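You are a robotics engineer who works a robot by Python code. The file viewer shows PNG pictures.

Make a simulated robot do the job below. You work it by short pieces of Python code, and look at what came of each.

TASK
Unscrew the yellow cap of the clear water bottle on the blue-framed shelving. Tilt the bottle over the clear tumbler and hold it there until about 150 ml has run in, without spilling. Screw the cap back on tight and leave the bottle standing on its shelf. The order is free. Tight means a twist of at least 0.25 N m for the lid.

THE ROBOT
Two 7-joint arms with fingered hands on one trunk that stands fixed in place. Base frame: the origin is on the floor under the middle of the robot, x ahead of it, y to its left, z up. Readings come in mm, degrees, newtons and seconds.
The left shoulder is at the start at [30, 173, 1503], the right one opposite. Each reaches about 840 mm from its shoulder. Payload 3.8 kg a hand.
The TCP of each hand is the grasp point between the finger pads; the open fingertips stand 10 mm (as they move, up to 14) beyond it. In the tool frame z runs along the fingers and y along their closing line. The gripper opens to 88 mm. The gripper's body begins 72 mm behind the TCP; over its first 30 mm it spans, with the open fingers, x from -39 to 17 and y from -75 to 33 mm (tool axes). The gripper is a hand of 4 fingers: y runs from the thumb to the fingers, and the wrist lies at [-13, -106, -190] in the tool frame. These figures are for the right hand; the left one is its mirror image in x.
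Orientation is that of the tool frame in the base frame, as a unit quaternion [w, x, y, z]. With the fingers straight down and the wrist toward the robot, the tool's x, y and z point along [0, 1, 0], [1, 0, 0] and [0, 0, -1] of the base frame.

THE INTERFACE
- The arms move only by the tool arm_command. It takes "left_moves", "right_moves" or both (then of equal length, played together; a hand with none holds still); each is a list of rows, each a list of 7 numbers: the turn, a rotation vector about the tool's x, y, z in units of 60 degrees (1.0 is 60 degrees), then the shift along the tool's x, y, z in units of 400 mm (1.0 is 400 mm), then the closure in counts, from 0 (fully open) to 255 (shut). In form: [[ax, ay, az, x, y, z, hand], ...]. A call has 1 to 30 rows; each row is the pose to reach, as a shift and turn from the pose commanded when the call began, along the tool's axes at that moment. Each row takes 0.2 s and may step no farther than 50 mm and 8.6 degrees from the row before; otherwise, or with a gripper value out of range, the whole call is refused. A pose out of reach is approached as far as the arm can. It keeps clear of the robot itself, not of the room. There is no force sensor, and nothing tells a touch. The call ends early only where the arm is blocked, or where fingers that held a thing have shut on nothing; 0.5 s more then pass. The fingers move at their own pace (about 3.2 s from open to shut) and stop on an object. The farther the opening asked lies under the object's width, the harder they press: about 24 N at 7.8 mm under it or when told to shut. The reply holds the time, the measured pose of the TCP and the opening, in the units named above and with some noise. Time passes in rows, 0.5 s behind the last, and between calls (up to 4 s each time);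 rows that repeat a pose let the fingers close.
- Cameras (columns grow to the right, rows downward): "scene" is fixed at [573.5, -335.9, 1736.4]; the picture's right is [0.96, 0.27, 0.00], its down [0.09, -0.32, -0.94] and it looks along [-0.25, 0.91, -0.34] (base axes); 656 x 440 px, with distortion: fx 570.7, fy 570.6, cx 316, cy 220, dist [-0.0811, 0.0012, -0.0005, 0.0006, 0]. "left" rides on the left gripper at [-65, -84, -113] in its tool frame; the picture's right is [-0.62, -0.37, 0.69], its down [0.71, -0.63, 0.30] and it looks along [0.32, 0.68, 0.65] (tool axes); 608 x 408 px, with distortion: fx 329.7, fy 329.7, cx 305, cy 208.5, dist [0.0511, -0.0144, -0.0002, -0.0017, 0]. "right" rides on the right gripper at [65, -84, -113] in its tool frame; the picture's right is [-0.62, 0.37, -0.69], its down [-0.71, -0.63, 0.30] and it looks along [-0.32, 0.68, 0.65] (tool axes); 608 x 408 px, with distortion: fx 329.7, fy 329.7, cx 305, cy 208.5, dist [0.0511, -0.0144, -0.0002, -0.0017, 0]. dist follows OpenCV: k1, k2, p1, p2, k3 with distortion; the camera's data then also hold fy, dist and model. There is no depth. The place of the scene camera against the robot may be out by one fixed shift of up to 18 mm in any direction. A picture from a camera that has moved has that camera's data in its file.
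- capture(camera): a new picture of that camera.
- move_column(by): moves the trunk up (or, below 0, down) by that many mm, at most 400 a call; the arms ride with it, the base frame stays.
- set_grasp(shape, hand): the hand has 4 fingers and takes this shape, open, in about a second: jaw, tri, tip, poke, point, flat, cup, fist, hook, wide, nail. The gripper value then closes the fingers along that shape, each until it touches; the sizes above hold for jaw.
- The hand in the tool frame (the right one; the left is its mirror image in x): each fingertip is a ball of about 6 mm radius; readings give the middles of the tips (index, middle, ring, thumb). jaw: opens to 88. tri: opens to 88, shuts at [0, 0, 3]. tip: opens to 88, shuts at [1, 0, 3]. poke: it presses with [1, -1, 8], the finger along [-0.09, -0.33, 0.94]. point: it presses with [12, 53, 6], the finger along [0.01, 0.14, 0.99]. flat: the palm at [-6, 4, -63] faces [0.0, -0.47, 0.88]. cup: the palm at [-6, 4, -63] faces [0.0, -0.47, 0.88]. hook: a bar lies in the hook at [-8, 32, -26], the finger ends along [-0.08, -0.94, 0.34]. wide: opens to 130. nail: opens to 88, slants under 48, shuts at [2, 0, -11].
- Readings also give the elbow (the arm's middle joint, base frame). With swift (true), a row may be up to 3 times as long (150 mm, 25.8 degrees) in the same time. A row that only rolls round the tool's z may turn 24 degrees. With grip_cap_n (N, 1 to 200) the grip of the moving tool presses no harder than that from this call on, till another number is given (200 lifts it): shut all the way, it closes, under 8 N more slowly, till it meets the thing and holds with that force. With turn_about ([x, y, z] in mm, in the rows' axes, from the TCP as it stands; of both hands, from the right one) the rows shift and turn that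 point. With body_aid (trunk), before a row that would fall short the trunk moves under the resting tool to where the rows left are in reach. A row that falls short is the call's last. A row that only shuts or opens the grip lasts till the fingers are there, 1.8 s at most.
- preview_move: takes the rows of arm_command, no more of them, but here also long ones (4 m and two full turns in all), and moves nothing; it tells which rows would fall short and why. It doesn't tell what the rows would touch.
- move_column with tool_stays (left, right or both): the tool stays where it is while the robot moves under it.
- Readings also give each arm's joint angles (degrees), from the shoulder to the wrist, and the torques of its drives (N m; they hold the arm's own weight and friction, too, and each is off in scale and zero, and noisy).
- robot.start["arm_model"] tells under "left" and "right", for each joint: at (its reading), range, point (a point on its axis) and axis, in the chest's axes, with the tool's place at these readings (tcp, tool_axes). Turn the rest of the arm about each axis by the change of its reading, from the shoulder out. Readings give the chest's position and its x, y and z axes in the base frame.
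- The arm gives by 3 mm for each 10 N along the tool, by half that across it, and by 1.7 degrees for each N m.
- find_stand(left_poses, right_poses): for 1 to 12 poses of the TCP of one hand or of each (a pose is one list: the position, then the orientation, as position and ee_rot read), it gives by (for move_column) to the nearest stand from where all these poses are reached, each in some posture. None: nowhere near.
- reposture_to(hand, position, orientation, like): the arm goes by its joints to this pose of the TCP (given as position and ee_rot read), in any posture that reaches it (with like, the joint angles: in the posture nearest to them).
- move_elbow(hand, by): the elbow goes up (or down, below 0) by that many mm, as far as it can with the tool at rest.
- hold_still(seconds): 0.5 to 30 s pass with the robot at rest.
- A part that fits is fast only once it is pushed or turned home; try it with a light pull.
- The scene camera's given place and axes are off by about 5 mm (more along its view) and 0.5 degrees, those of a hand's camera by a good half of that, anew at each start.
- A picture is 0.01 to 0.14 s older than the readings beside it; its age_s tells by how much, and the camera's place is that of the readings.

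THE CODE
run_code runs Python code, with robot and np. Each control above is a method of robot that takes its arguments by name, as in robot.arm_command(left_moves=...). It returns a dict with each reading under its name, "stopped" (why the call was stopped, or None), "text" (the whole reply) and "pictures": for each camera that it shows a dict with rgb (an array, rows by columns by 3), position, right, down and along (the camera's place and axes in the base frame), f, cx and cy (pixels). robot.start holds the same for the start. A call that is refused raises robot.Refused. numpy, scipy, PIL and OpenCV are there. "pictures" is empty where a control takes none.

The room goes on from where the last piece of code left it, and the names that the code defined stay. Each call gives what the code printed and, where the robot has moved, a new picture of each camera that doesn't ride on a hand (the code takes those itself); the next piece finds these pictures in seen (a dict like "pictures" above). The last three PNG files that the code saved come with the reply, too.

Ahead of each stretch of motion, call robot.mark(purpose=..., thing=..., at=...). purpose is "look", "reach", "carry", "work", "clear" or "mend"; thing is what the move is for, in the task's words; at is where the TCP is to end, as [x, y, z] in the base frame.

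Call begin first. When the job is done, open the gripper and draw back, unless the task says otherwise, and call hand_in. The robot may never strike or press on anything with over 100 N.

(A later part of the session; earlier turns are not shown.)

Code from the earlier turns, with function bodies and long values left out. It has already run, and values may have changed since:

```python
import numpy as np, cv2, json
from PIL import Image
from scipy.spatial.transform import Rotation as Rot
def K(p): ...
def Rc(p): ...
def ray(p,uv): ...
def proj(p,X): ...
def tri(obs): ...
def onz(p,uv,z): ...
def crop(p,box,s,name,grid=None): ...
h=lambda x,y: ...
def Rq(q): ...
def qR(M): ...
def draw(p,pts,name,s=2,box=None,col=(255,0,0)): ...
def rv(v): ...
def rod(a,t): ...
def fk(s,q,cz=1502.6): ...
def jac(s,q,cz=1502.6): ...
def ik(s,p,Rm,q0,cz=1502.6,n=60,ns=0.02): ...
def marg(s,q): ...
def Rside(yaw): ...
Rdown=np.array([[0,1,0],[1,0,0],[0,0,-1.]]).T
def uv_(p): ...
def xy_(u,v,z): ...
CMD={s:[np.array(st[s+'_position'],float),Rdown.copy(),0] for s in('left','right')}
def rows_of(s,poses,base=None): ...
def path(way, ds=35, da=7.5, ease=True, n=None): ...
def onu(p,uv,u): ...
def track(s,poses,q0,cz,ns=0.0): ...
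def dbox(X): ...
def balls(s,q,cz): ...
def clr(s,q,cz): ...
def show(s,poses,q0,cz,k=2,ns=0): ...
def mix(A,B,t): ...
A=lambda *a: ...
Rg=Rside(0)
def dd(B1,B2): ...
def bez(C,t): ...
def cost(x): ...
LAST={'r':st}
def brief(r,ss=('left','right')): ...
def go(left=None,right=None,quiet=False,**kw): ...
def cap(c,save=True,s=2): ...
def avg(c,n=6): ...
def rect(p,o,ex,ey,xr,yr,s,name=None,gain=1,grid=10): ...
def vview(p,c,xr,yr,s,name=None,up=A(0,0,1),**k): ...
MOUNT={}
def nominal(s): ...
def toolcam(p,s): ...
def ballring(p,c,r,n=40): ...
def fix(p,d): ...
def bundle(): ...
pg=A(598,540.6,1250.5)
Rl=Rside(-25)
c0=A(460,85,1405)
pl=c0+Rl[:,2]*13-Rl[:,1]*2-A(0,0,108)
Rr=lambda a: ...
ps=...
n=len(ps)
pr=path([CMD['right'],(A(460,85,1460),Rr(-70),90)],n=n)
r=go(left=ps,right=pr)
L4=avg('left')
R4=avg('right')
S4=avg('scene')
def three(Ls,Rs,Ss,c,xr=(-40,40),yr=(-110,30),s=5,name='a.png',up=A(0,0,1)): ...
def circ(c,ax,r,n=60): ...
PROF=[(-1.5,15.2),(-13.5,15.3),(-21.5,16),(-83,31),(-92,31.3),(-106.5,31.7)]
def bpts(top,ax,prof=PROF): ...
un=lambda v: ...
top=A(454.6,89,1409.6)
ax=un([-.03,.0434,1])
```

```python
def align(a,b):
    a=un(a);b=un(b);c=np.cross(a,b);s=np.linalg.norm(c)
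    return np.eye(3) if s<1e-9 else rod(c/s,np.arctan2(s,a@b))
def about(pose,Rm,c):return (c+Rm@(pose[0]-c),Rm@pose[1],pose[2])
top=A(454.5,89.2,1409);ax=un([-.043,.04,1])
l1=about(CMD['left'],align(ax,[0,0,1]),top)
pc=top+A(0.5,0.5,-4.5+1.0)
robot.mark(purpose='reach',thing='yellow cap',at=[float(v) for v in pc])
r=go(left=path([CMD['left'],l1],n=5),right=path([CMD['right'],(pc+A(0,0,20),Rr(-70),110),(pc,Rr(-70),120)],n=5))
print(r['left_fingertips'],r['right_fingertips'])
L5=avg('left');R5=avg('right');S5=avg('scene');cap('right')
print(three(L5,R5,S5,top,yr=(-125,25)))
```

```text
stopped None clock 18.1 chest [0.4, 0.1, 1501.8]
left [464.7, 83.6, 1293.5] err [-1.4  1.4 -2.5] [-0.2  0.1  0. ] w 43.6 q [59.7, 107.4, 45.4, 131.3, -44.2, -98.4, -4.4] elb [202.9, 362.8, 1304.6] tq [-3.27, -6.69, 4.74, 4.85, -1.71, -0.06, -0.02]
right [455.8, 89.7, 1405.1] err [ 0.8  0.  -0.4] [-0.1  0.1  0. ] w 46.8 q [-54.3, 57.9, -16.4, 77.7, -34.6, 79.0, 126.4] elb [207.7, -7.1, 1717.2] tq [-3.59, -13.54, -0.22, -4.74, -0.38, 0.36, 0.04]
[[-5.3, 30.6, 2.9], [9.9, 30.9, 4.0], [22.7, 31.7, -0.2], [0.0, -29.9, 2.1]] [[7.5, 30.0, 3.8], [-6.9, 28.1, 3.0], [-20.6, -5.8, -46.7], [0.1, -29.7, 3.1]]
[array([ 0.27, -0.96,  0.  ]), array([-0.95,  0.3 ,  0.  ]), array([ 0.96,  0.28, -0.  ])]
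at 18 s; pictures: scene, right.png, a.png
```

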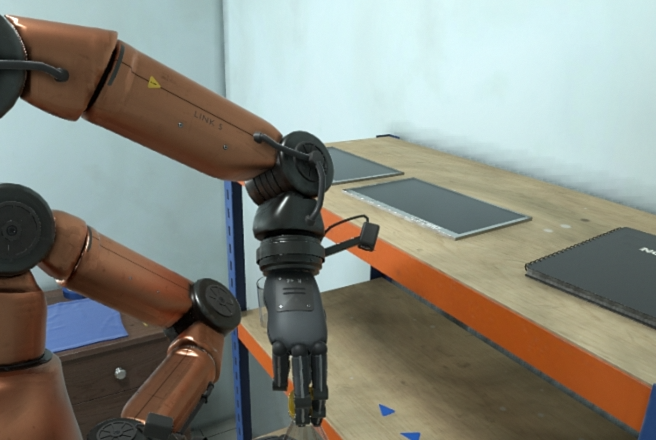

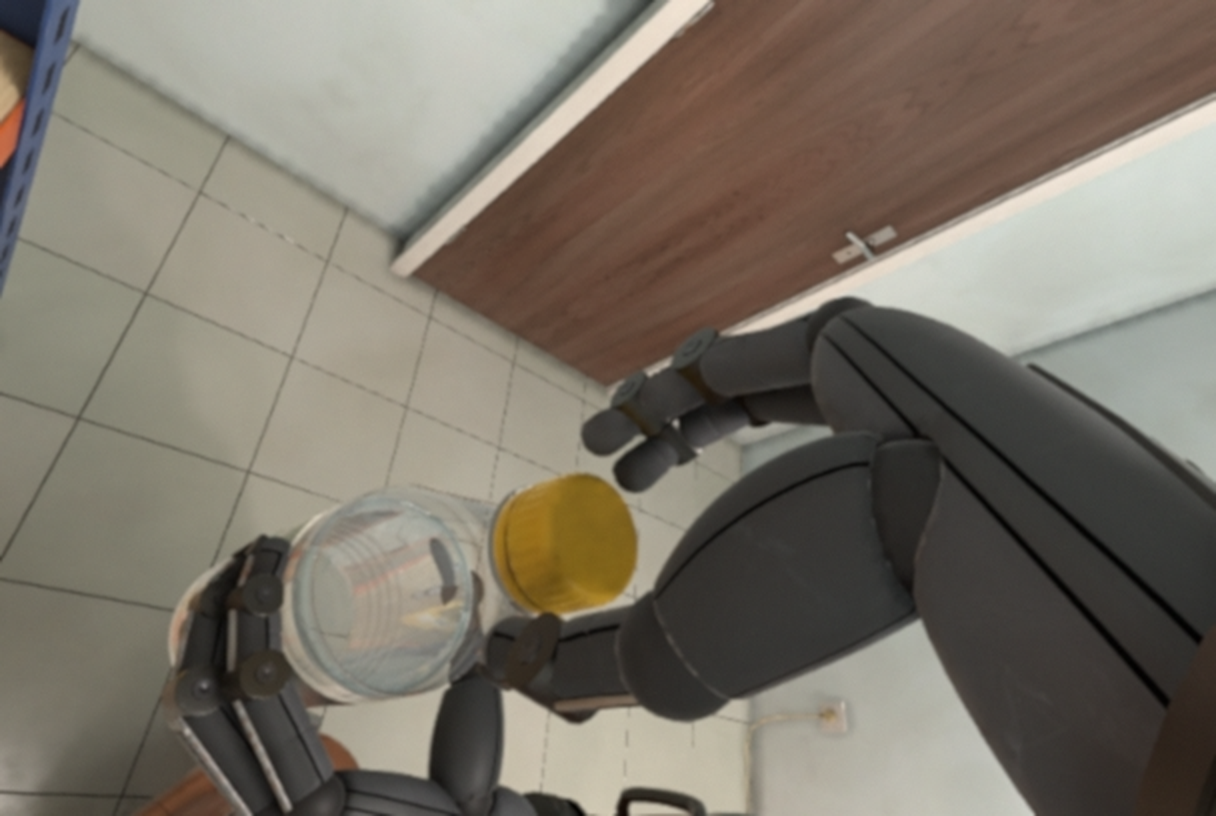

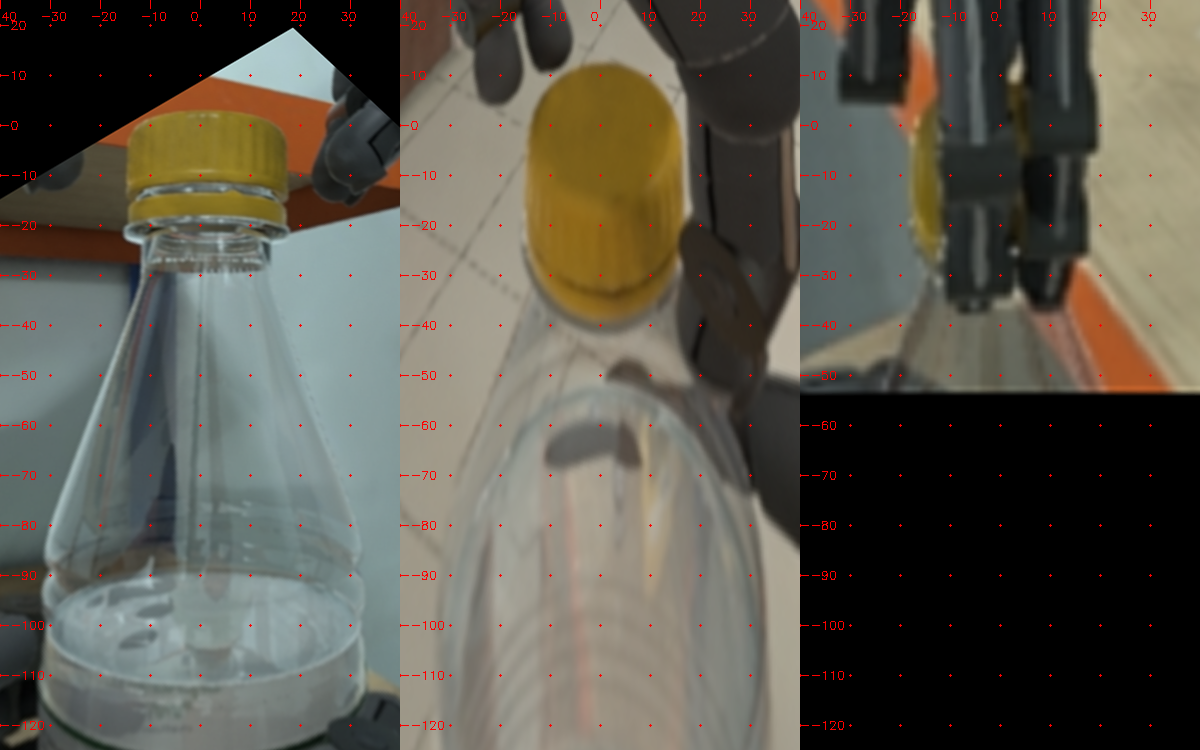

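```python
def tcp_of(p,s):
    t,Rm=MOUNT[s];T=Rot.from_matrix(Rc(p)).as_matrix()@Rm.T;return p['position']-T@t,T
print(tcp_of(R5,'right')[0],tcp_of(L5,'left')[0],tcp_of(L4,'left')[0])
top=A(452.8,87.3,1409.3)
d=top-tcp_of(R5,'right')[0];d[2]=0;print(d)
pc=pc+d
r=go(right=[(pc,Rr(-70),125),(pc,Rr(-70),255)]);print(r['right_fingertips'],r['left_joint torques'])
L6=avg('left');R6=avg('right')
robot.mark(purpose='work',thing='yellow cap',at=[float(v) for v in pc+A(0,0,2)])
PITCH=3.0
def turn(a0,a1,p0,dz,step=15,g=255,first=(4,9)):
    sg=np.sign(a1-a0);an=[a0+sg*x for x in np.cumsum(first)];b=an[-1] if an else a0
    n=int(np.ceil(abs(a1-b)/step));an+=list(np.linspace(b,a1,n+1)[1:])
    return [(p0+A(0,0,dz*(a-a0)/(a1-a0)),Rr(a),g) for a in an]
r=go(right=turn(-70,-25,pc,PITCH*45/360,12));print(r['right_fingertips'],r['left_fingertips'],r['left_joint torques'])
L7=avg('left');R7=avg('right');S7=avg('scene')
three(L6,R6,None,top,yr=(-125,25),name='a.png');three(L7,R7,S7,top,yr=(-125,25),name='b.png');cap('left');
```

```text
[ 455.1    90.8  1406.23] [ 464.62   81.55 1294.65] [ 470.59   78.09 1295.5 ]
[-2.3 -3.5  0. ]
stopped None clock 20.0 chest [0.4, 0.1, 1501.8]
right [451.6, 86.5, 1405.0] err [-1.1  0.3 -0.5] [-0.2  0.2  0.1] w 23.5 q [-54.5, 57.1, -16.5, 79.2, -34.8, 78.3, 126.7] elb [207.6, -8.1, 1719.8] tq [-3.2, -13.64, -0.4, -4.93, -0.5, 0.41, 0.04]
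[[6.7, 18.4, 2.6], [-6.6, 17.1, 3.1], [-20.8, -6.1, -49.8], [-0.2, -19.5, 2.7]] [-3.43, -7.49, 4.75, 4.39, -1.51, -0.13, 0.01]
stopped None clock 21.6 chest [0.5, 0.4, 1501.8]
right [451.5, 86.4, 1405.3] err [-1.2  0.2 -0.6] [-0.2  0.  -0.8] w 21.2 q [-54.9, 44.0, -14.6, 102.3, -56.0, 49.0, 107.5] elb [181.6, -58.2, 1766.0] tq [-4.08, -10.97, 1.18, -6.04, -0.57, -0.39, -0.15]
[[5.2, 21.0, 2.8], [-8.2, 11.9, 2.1], [-20.4, -3.1, -55.0], [10.0, -15.9, 0.7]] [[-3.6, 30.3, 3.5], [9.7, 29.8, 3.2], [23.0, 30.5, -0.2], [-2.3, -30.7, 1.5]] [-4.04, -6.35, 4.57, 5.25, -1.44, 0.82, -0.05]
at 22 s; pictures: scene, a.png, b.png, left.png
```

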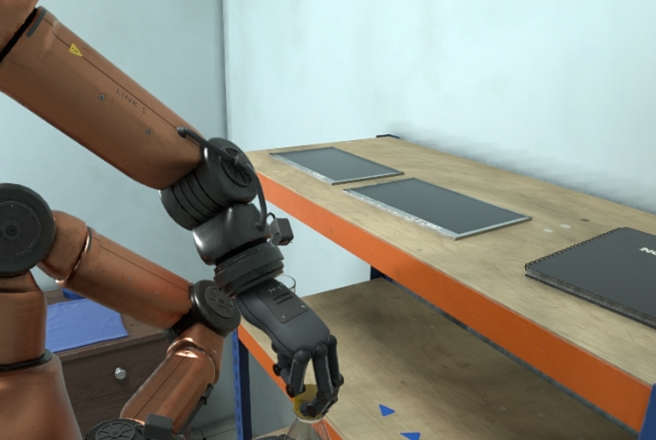

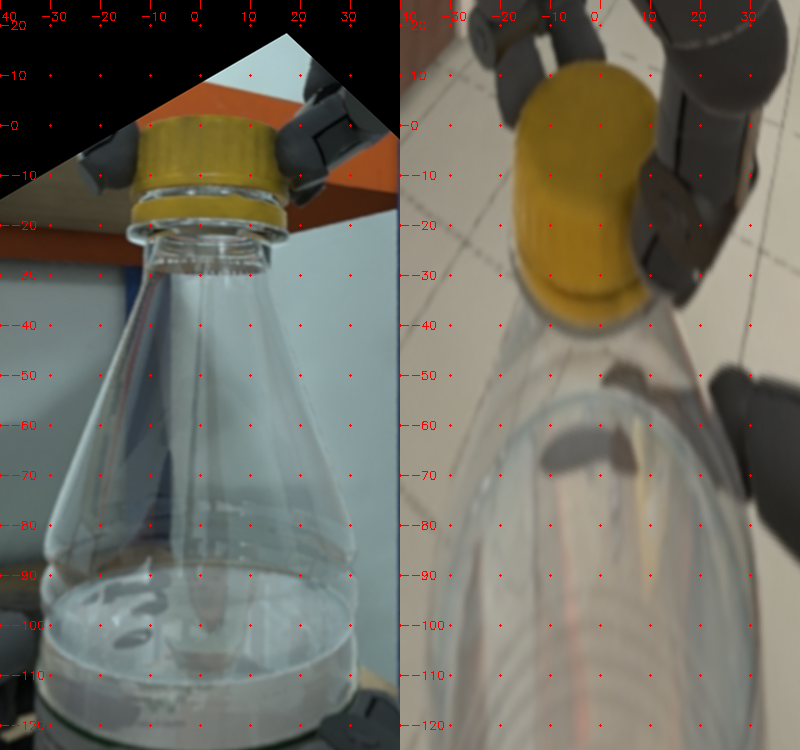

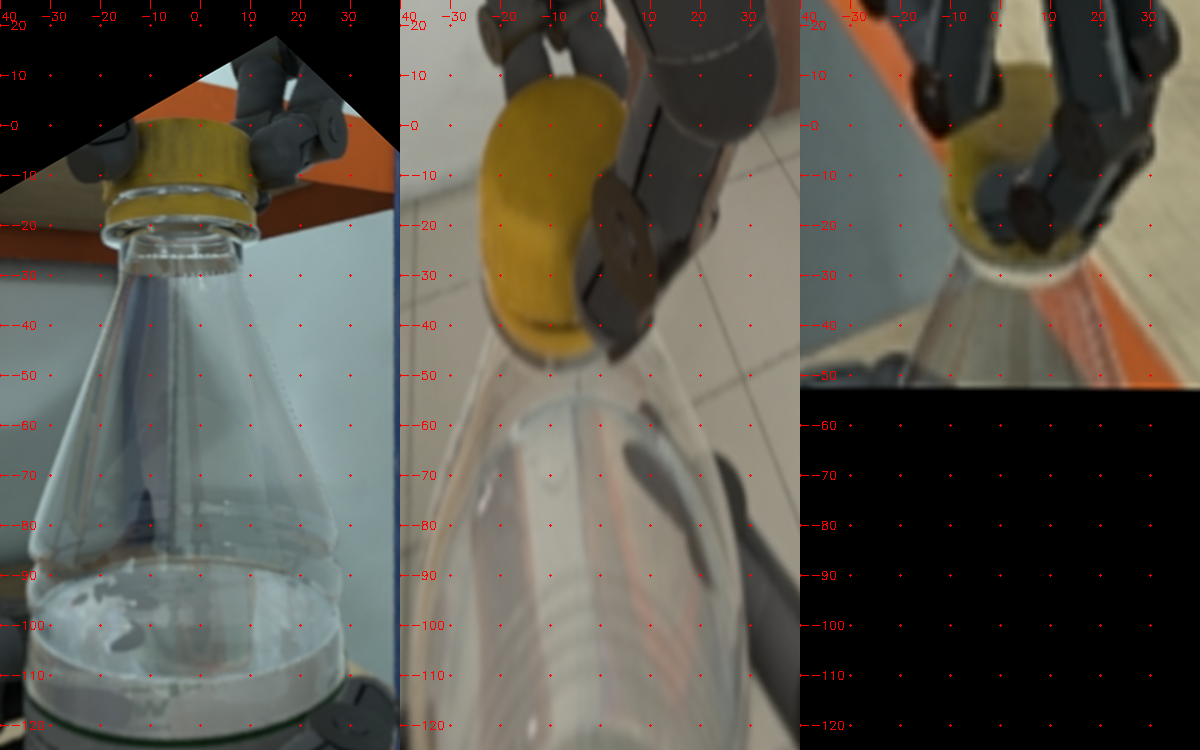

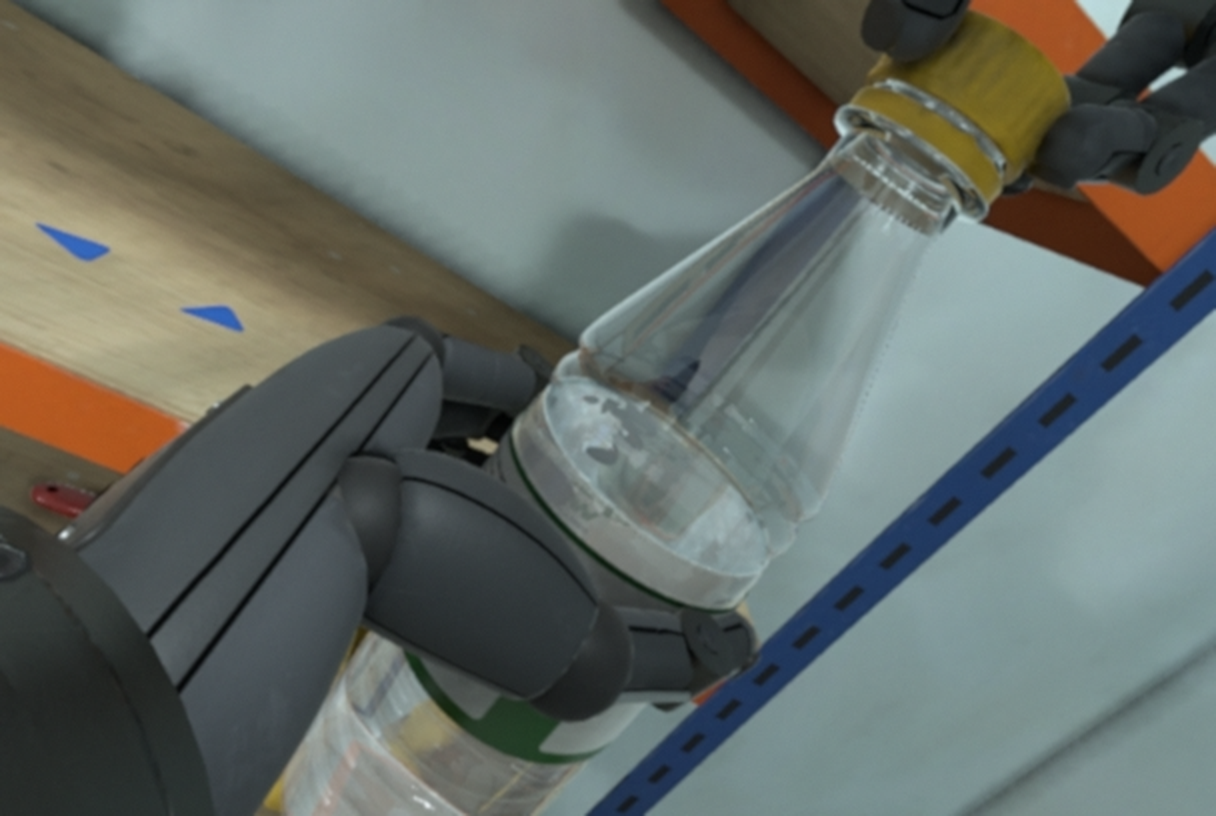

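```python
r=LAST['r'];brief(r)
print(robot.capture(camera='left').keys())
def wrench(s,q,dt,at):
    p,Rm,pts,axs=fk(s,q,1501.8);J=np.vstack([np.cross(axs,at-pts).T/1000,axs.T]);W=1/A(.2,.2,.15,.15,.05,.05,.03)
    return np.linalg.lstsq(J.T*W[:,None],np.array(dt)*W,rcond=None)[0]
print('left pushes',wrench('left',r['left_joint angles'],np.array(r['left_joint torques'])-A(-3.27,-6.69,4.74,4.85,-1.71,-0.06,-0.02),top))
for a in(L5,L6,L7):
    p,T=tcp_of(a,'left');print(p,np.degrees(Rot.from_matrix(T@CMD['left'][1].T).as_rotvec()))
for a,an in((R5,-70),(R6,-70),(R7,-25)):
    p,T=tcp_of(a,'right');print(p,np.degrees(Rot.from_matrix(T@Rr(an).T).as_rotvec()))
def side(ims,box,s,name,gain=1):
    o=[np.array(Image.fromarray(np.clip(p['rgb'].astype(float)*gain,0,255).astype('u1')).crop(box).resize(((box[2]-box[0])*s,(box[3]-box[1])*s),Image.BICUBIC)) for p in ims];Image.fromarray(np.hstack(o)).save(name)
side([L6,L7],(400,0,560,130),5,'a.png',1.6);side([R6,R7],(210,190,350,340),5,'b.png',1.6);side([L6,L7],(170,240,390,400),4,'c.png',1.8)
```

```text
stopped None clock 21.6 chest [0.5, 0.4, 1501.8]
left [465.4, 85.5, 1294.3] err [-0.7  3.3 -1.7] [-0.3  0.2  0.8] w 43.8 q [59.6, 107.8, 45.6, 131.2, -44.1, -99.1, -4.8] elb [203.8, 361.4, 1305.5] tq [-4.04, -6.35, 4.57, 5.25, -1.44, 0.82, -0.05]
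right [451.5, 86.4, 1405.3] err [-1.2  0.2 -0.6] [-0.2  0.  -0.8] w 21.2 q [-54.9, 44.0, -14.6, 102.3, -56.0, 49.0, 107.5] elb [181.6, -58.2, 1766.0] tq [-4.08, -10.97, 1.18, -6.04, -0.57, -0.39, -0.15]
dict_keys(['stopped', 'text', 'taken', 'pictures'])
left pushes [ 1.78 -0.66  0.46 -0.15  0.12 -0.71]
[ 464.62   81.55 1294.65] [-0.25  0.02  0.01]
[ 464.51   81.26 1294.84] [-0.18  0.04 -0.02]
[ 463.92   83.41 1294.49] [-0.21  0.14  0.82]
[ 455.1    90.8  1406.23] [-0.18  0.18  0.17]
[ 452.41   86.55 1406.57] [-0.16  0.17  0.16]
[ 451.72   87.37 1406.35] [-0.06 -0.07 -0.81]
at 22 s; pictures: a.png, b.png, c.png
```

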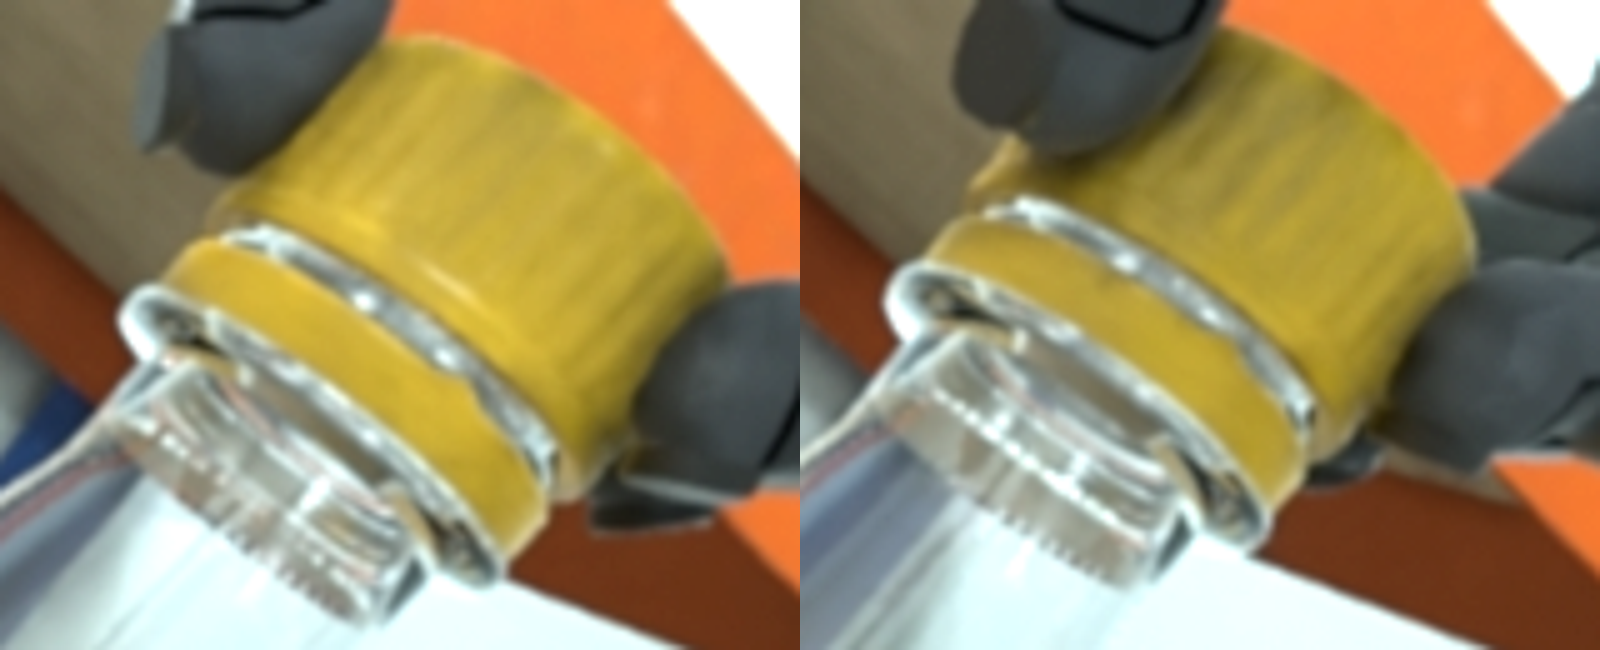

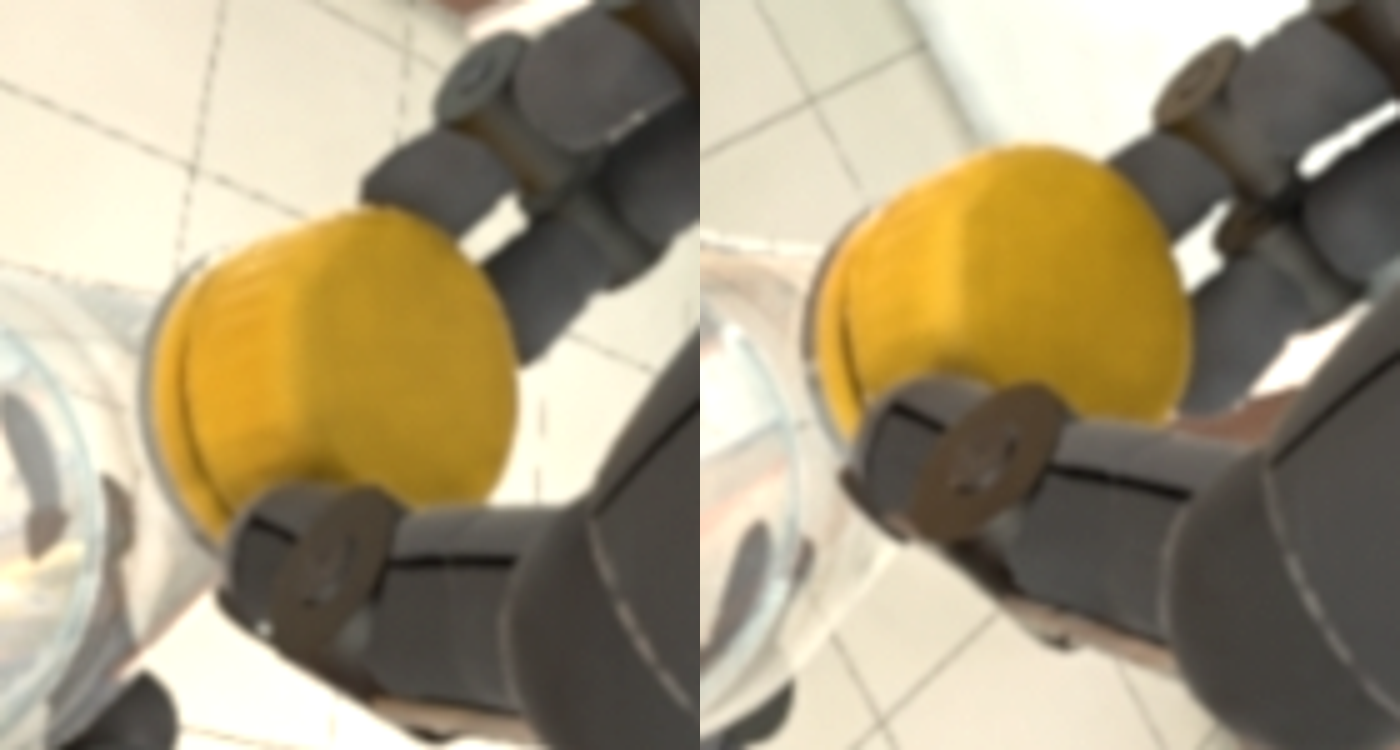

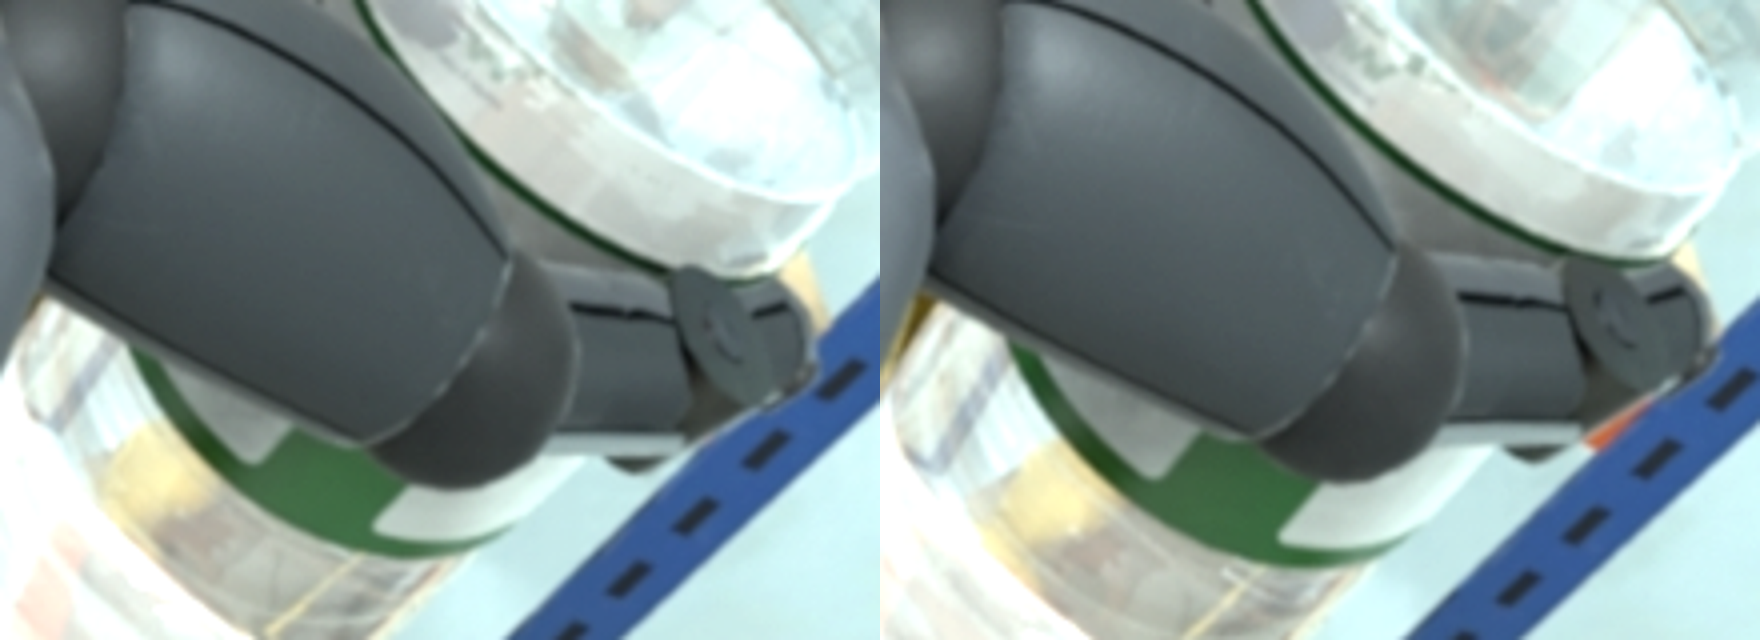

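```python
def state(an,n=6,pics=True):
    a,b=avg('left',n),avg('right',n)
    p,T=tcp_of(a,'left');print('L',p,np.degrees(Rot.from_matrix(T@CMD['left'][1].T).as_rotvec()),LAST['r']['left_fingertips'],LAST['r']['left_joint torques'])
    p,T=tcp_of(b,'right');print('R',p,np.degrees(Rot.from_matrix(T@CMD['right'][1].T).as_rotvec()),LAST['r']['right_fingertips'])
    return a,b
r=go(right=turn(-25,-5,CMD['right'][0],0.1,8,first=(4,)))
L8,R8=state(-5);S8=avg('scene')
side([L7,L8],(400,0,560,130),5,'a.png',1.6);side([R7,R8],(210,190,350,340),5,'b.png',1.6);three(L8,R8,S8,top,yr=(-125,25),name='c.png');
```

```text
stopped stopped in row 3 (right hand): the held thing left the tool; the commanded pose is now the measured one clock 22.4 chest [1.2, -1.0, 1502.3]
right [451.5, 84.4, 1407.3] err [-1.2 -1.8  1.3] [-0.2 -0.1 -8.3] w 6.8 q [-53.3, 40.8, -14.1, 106.9, -61.9, 40.8, 101.3] elb [178.2, -76.2, 1774.7] tq [-3.74, -10.87, 1.95, -5.15, -0.26, -0.33, 0.06]
clock: 22.4
left_position: [464.3, 83.3, 1295.7]
left_ee_rot: [0.673, 0.162, 0.707, -0.145]
left_width: 43.9
left_shape: jaw
left_fingertips: [[-4.2, 29.5, 3.2], [9.9, 30.5, 3.0], [23.2, 32.4, 0.0], [-1.4, -28.7, 1.9]]
left_joint angles: [59.8, 107.4, 45.4, 131.3, -44.4, -98.3, -4.2]
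left_joint torques: [-3.95, -7.24, 4.4, 4.43, -1.27, 0.45, -0.19]
left_elbow: [205.3, 363.8, 1305.6]
right_position: [451.5, 84.4, 1407.3]
right_ee_rot: [0.002, 0.784, 0.62, -0.001]
right_width: 6.8
right_shape: tri
right_fingertips: [[5.2, -0.3, -1.2], [-10.3, 8.0, 2.1], [-20.4, -3.1, -55.0], [-3.6, 3.5, -4.3]]
right_joint angles: [-53.3, 40.8, -14.1, 106.9, -61.9, 40.8, 101.3]
right_joint torques: [-3.74, -10.87, 1.95, -5.15, -0.26, -0.33, 0.06]
right_elbow: [178.2, -76.2, 1774.7]
right joints allow a turn about the tool's z of: [130.0, -200.0]
trunk travel left (down, up): [-510.0, 80.0]
chest position: [1.2, -1.0, 1502.3]
chest axes: [[1.0, 0.0, -0.0004], [0.0, 1.0, 0.0003], [0.0004, -0.0003, 1.0]]
stopped in row 3 (right hand): the held thing left the tool; the commanded pose is now the measured one
L [ 463.78   81.49 1294.54] [-0.45 -0.23 -0.11] [[-4.2, 29.5, 3.2], [9.9, 30.5, 3.0], [23.2, 32.4, 0.0], [-1.4, -28.7, 1.9]] [-3.95, -7.24, 4.4, 4.43, -1.27, 0.45, -0.19]
R [ 452.6    85.87 1408.24] [-0.28 -0.05 -8.32] [[5.2, -0.3, -1.2], [-10.3, 8.0, 2.1], [-20.4, -3.1, -55.0], [-3.6, 3.5, -4.3]]
at 23 s; pictures: scene, a.png, b.png, c.png
```

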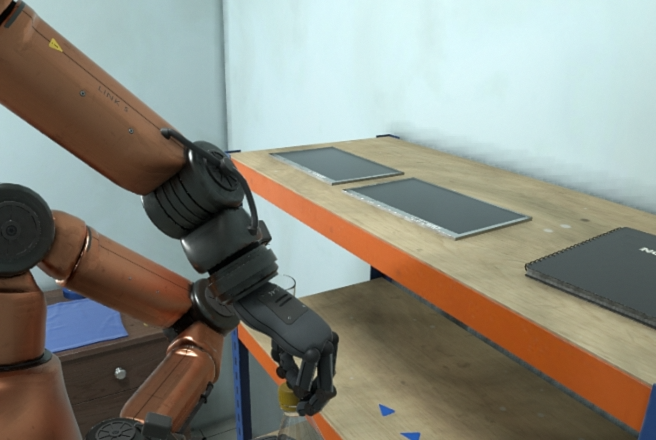

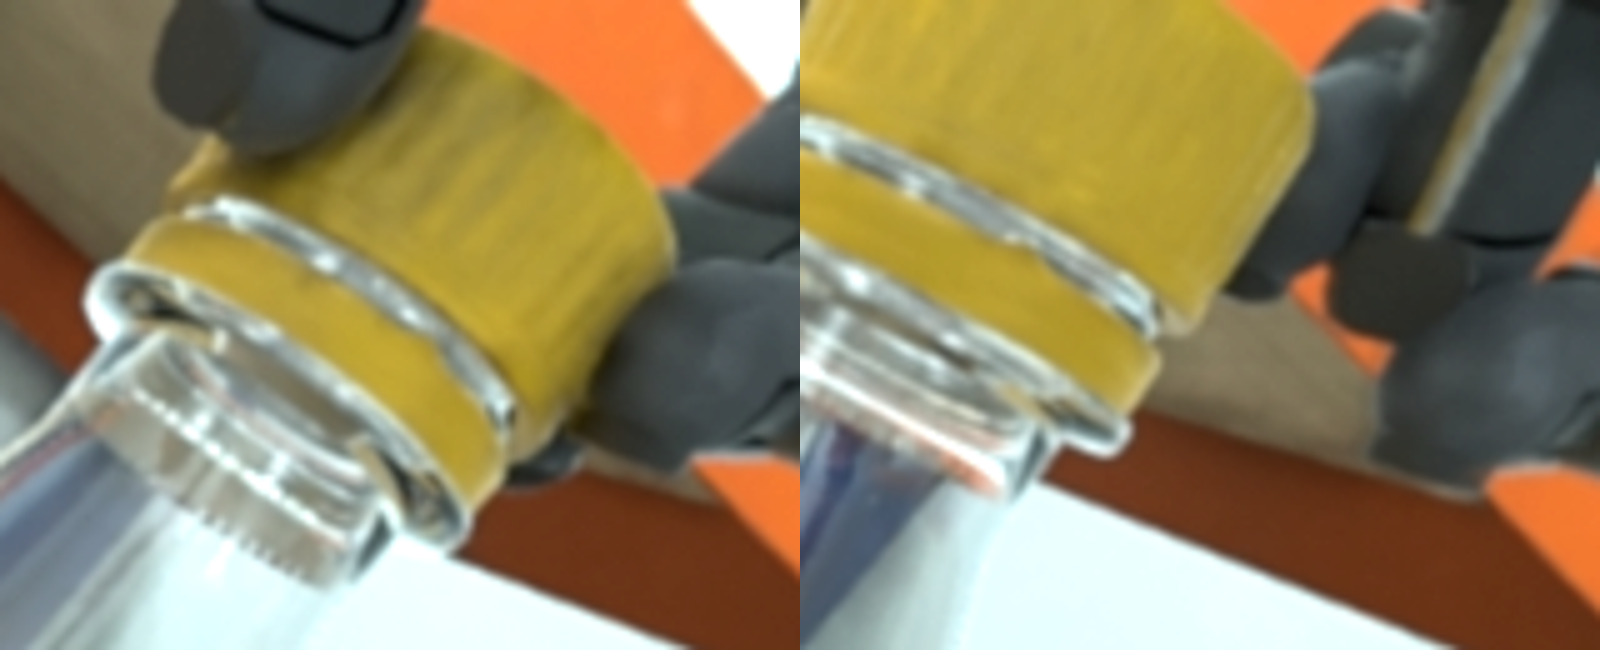

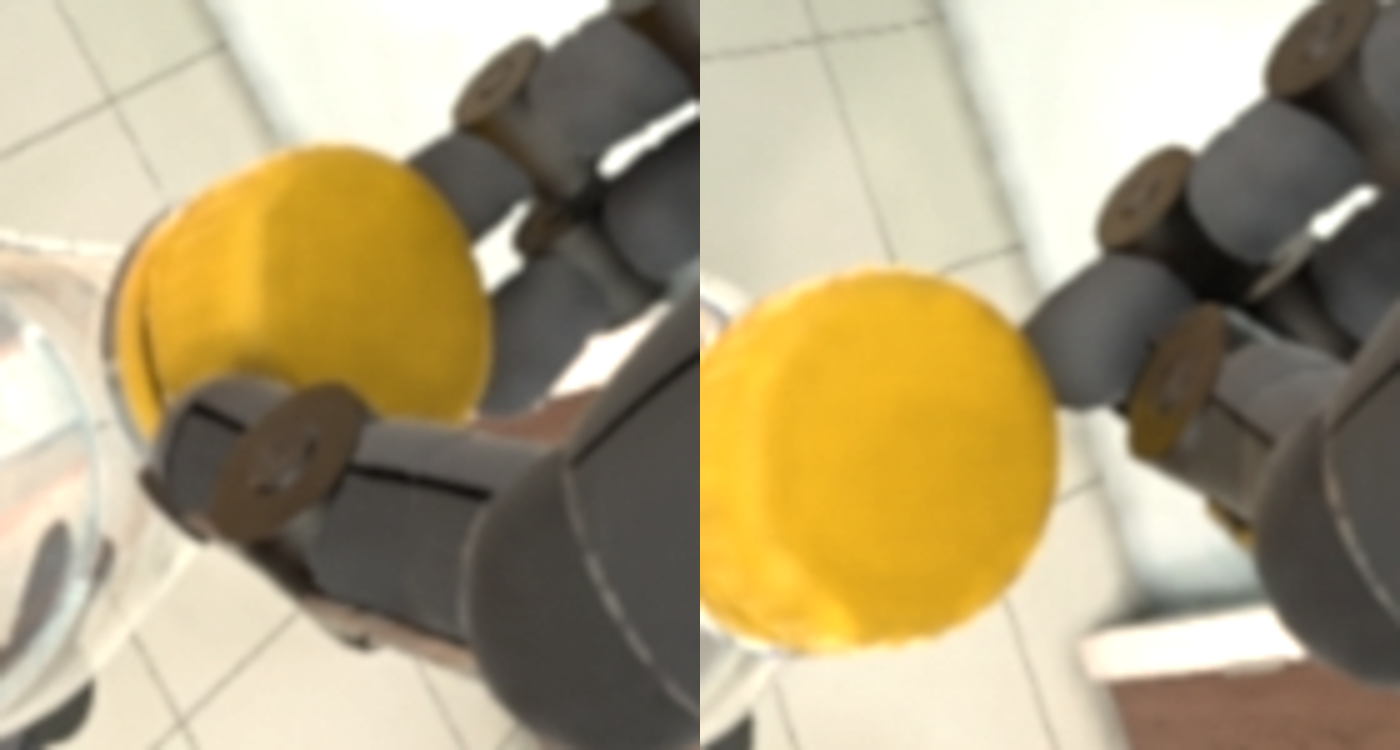

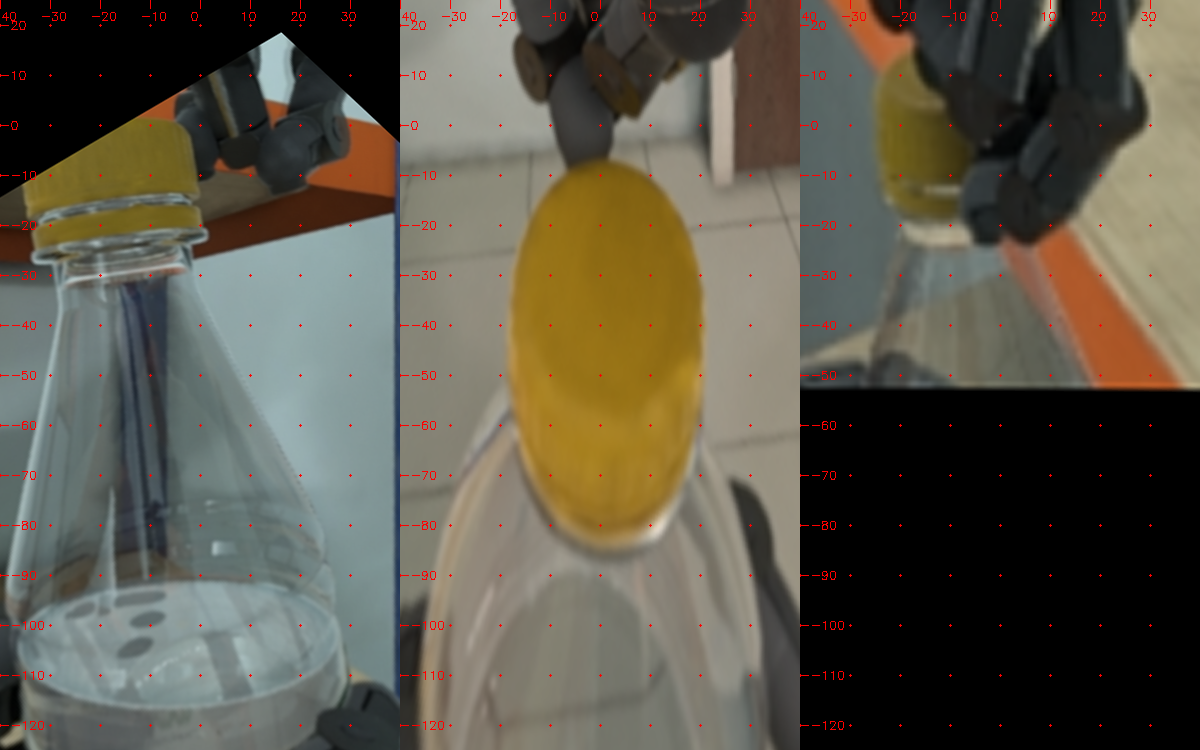

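```python
p,T=tcp_of(R8,'right');CMD['right']=[p,T,255]
robot.mark(purpose='mend',thing='yellow cap',at=[452,86,1440])
r=go(right=[(p+A(0,0,7),Rr(-13.3),255),(p+A(0,0,20),Rr(-13.3),255),(p+A(0,0,32),Rr(-13.3),130)])
L9,R9=state(0,12);S9=avg('scene');cap('left');cap('right')
print(three(L9,R9,S9,A(438,100,1408),yr=(-125,25),name='c.png'))
```

```text
stopped None clock 23.6 chest [1.2, -0.5, 1502.3]
right [451.7, 86.2, 1438.7] err [-0.9  0.3 -1.5] [-0.1 -0.1 -0. ] w 27.3 q [-52.9, 37.4, -12.5, 105.0, -58.5, 44.7, 95.8] elb [172.3, -91.3, 1781.0] tq [-2.52, -9.77, 0.89, -5.4, -0.35, 0.11, 0.0]
L [ 463.8    81.56 1294.44] [-0.48 -0.25 -0.11] [[-4.2, 29.5, 3.2], [9.9, 30.5, 3.0], [23.2, 32.4, 0.0], [2.6, -28.7, 1.6]] [-3.51, -7.19, 5.12, 4.84, -1.64, -0.02, -0.02]
R [ 452.71   85.8  1437.76] [-0.14 -0.05  0.02] [[7.2, 22.4, 2.9], [-6.9, 22.4, 2.8], [-21.1, -5.9, -47.4], [0.0, -21.3, 1.7]]
[array([ 0.38, -0.93,  0.  ]), array([-0.79, -0.61,  0.  ]), array([ 0.95,  0.31, -0.  ])]
at 24 s; pictures: scene, left.png, right.png, c.png
```

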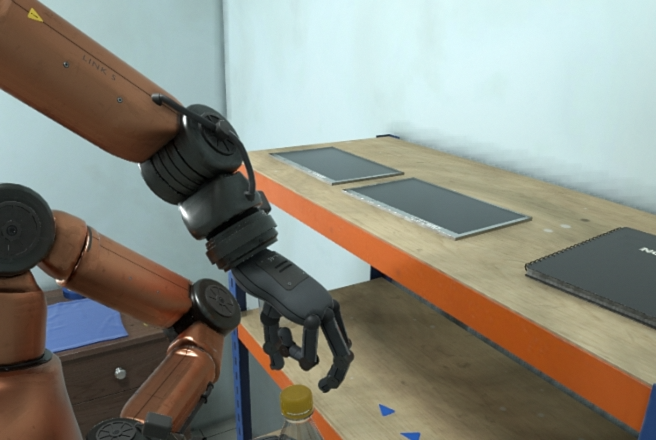

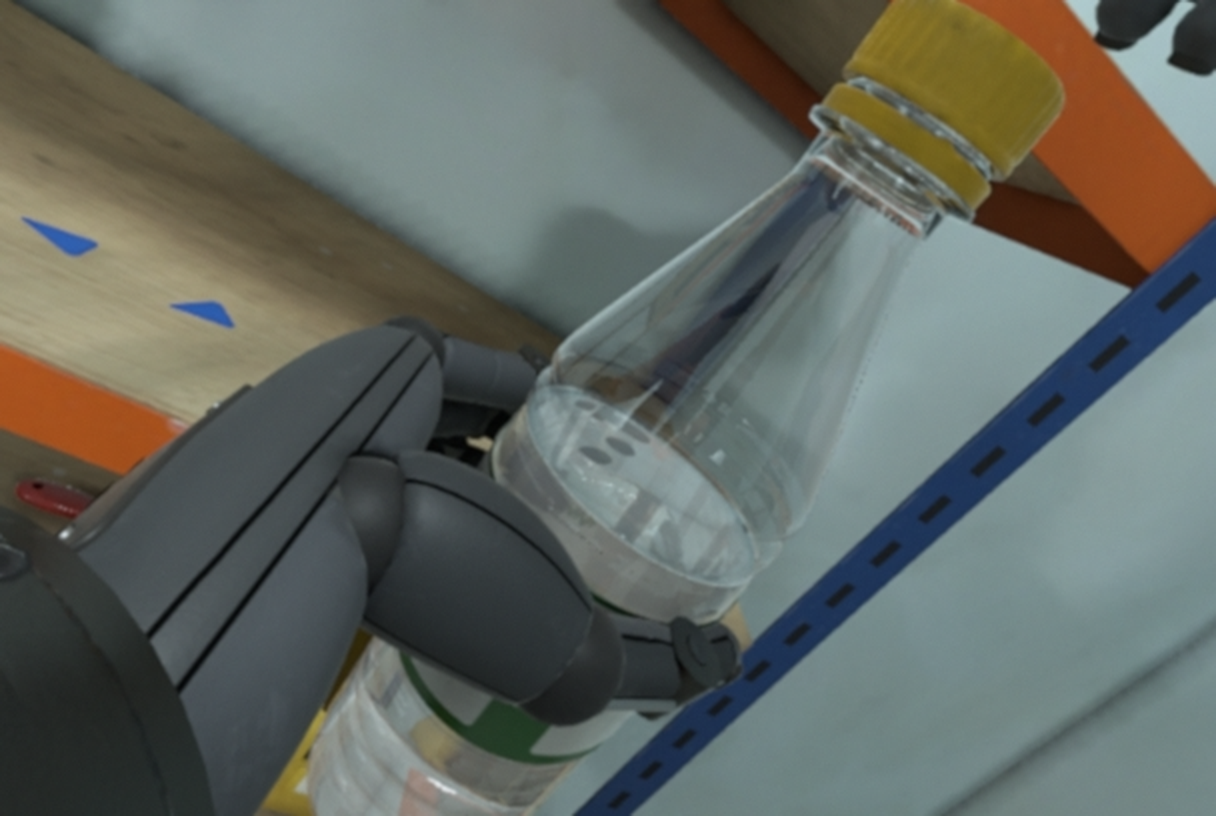

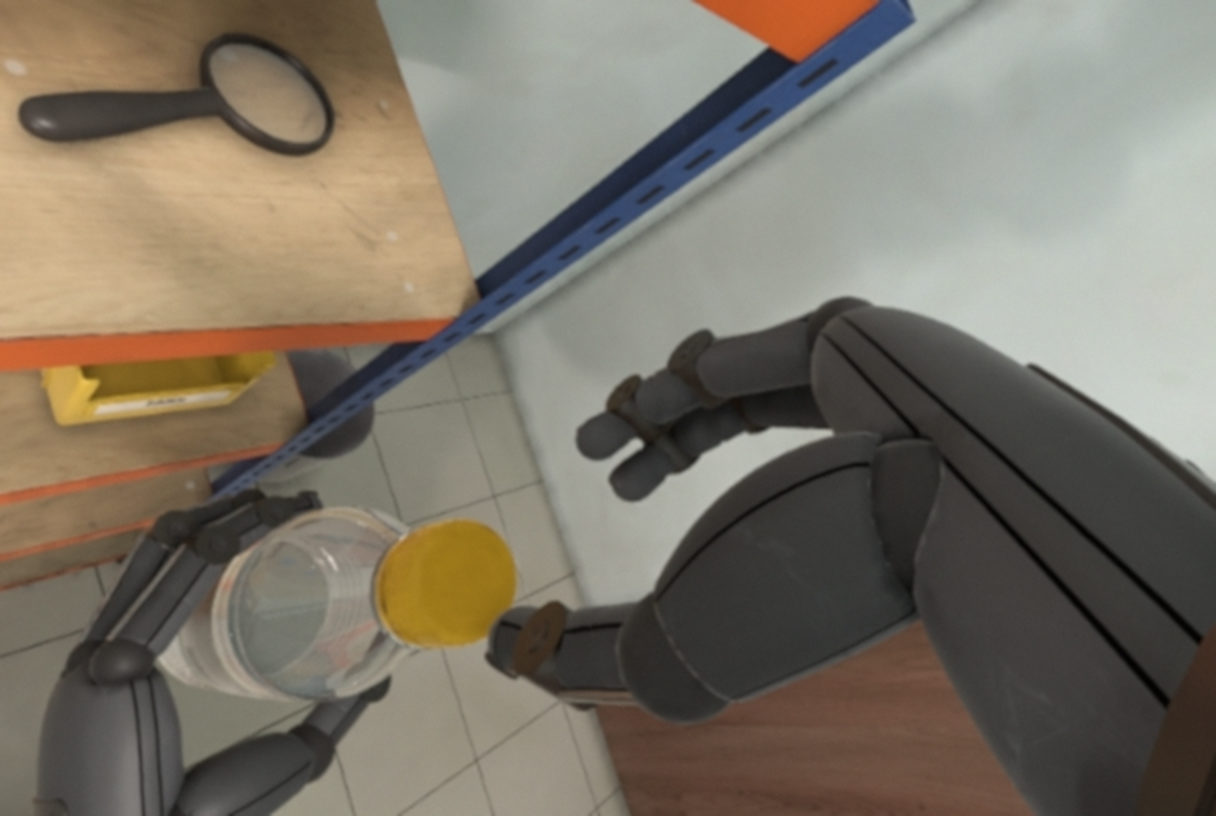

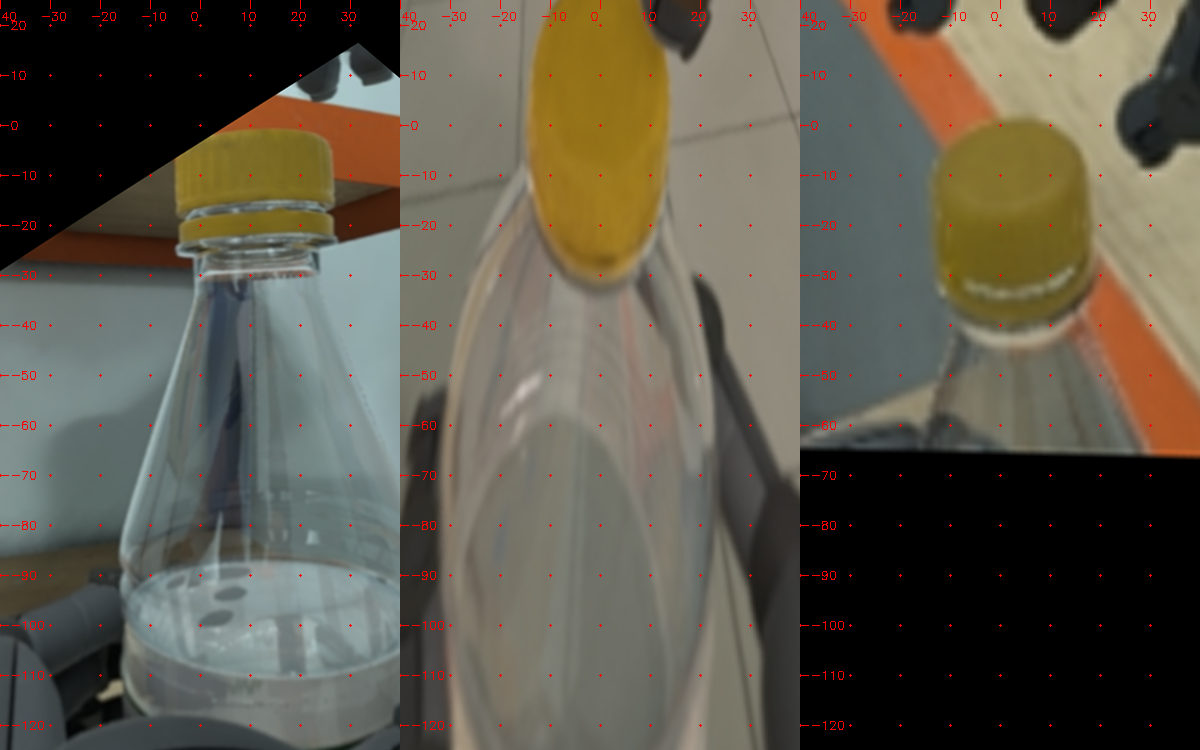

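```python
def yel(p):
    a=p['rgb'].astype(float);hsv=cv2.cvtColor(p['rgb'],cv2.COLOR_RGB2HSV)
    return ((hsv[...,0]>=17)&(hsv[...,0]<=32)&(hsv[...,1]>135)).astype('u1')
def sample(p,W):
    U=proj(p,W.reshape(-1,3)).reshape(*W.shape[:2],2).astype('f4');return cv2.remap(p['rgb'],U[...,0],U[...,1],cv2.INTER_CUBIC)
def unroll(p,top,ax,r=15.2,hr=(1,-22),ar=(120,275),s=6):
    M=align([0,0,1],ax);a=np.radians(np.arange(ar[0],ar[1],1/s));hh=np.arange(hr[0],hr[1],-.1);AA,H=np.meshgrid(a,hh)
    return sample(p,top+np.stack([r*np.cos(AA),r*np.sin(AA),H],-1)@M.T)
top9=A(443.8,90.6,1405.5);ax9=un([-.09,.015,1])
print(three(L9,R9,S9,top9,yr=(-125,25),up=ax9,name='c.png'))
u=[unroll(fix(L4,'left'),A(454.4,89.6,1408.5),un([-.043,.04,1])),unroll(fix(L5,'left'),A(452.8,87.3,1408.5),un([0,0,1])),unroll(fix(L9,'left'),top9,ax9)]
o=[]
for a in u:
    g=a[...,0].astype('f4');hp=cv2.GaussianBlur(g,(0,0),2,sigmaY=5)-cv2.GaussianBlur(g,(0,0),30,sigmaY=5);o+=[a,np.repeat(np.clip(128+hp*20,0,255).astype('u1')[:150,:,None],3,2)]
Image.fromarray(np.vstack(o)).save('a.png')
```

```text
[array([ 0.29, -0.96,  0.04]), array([-0.85, -0.51, -0.07]), array([0.93, 0.36, 0.08])]
at 24 s; pictures: c.png, a.png
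```

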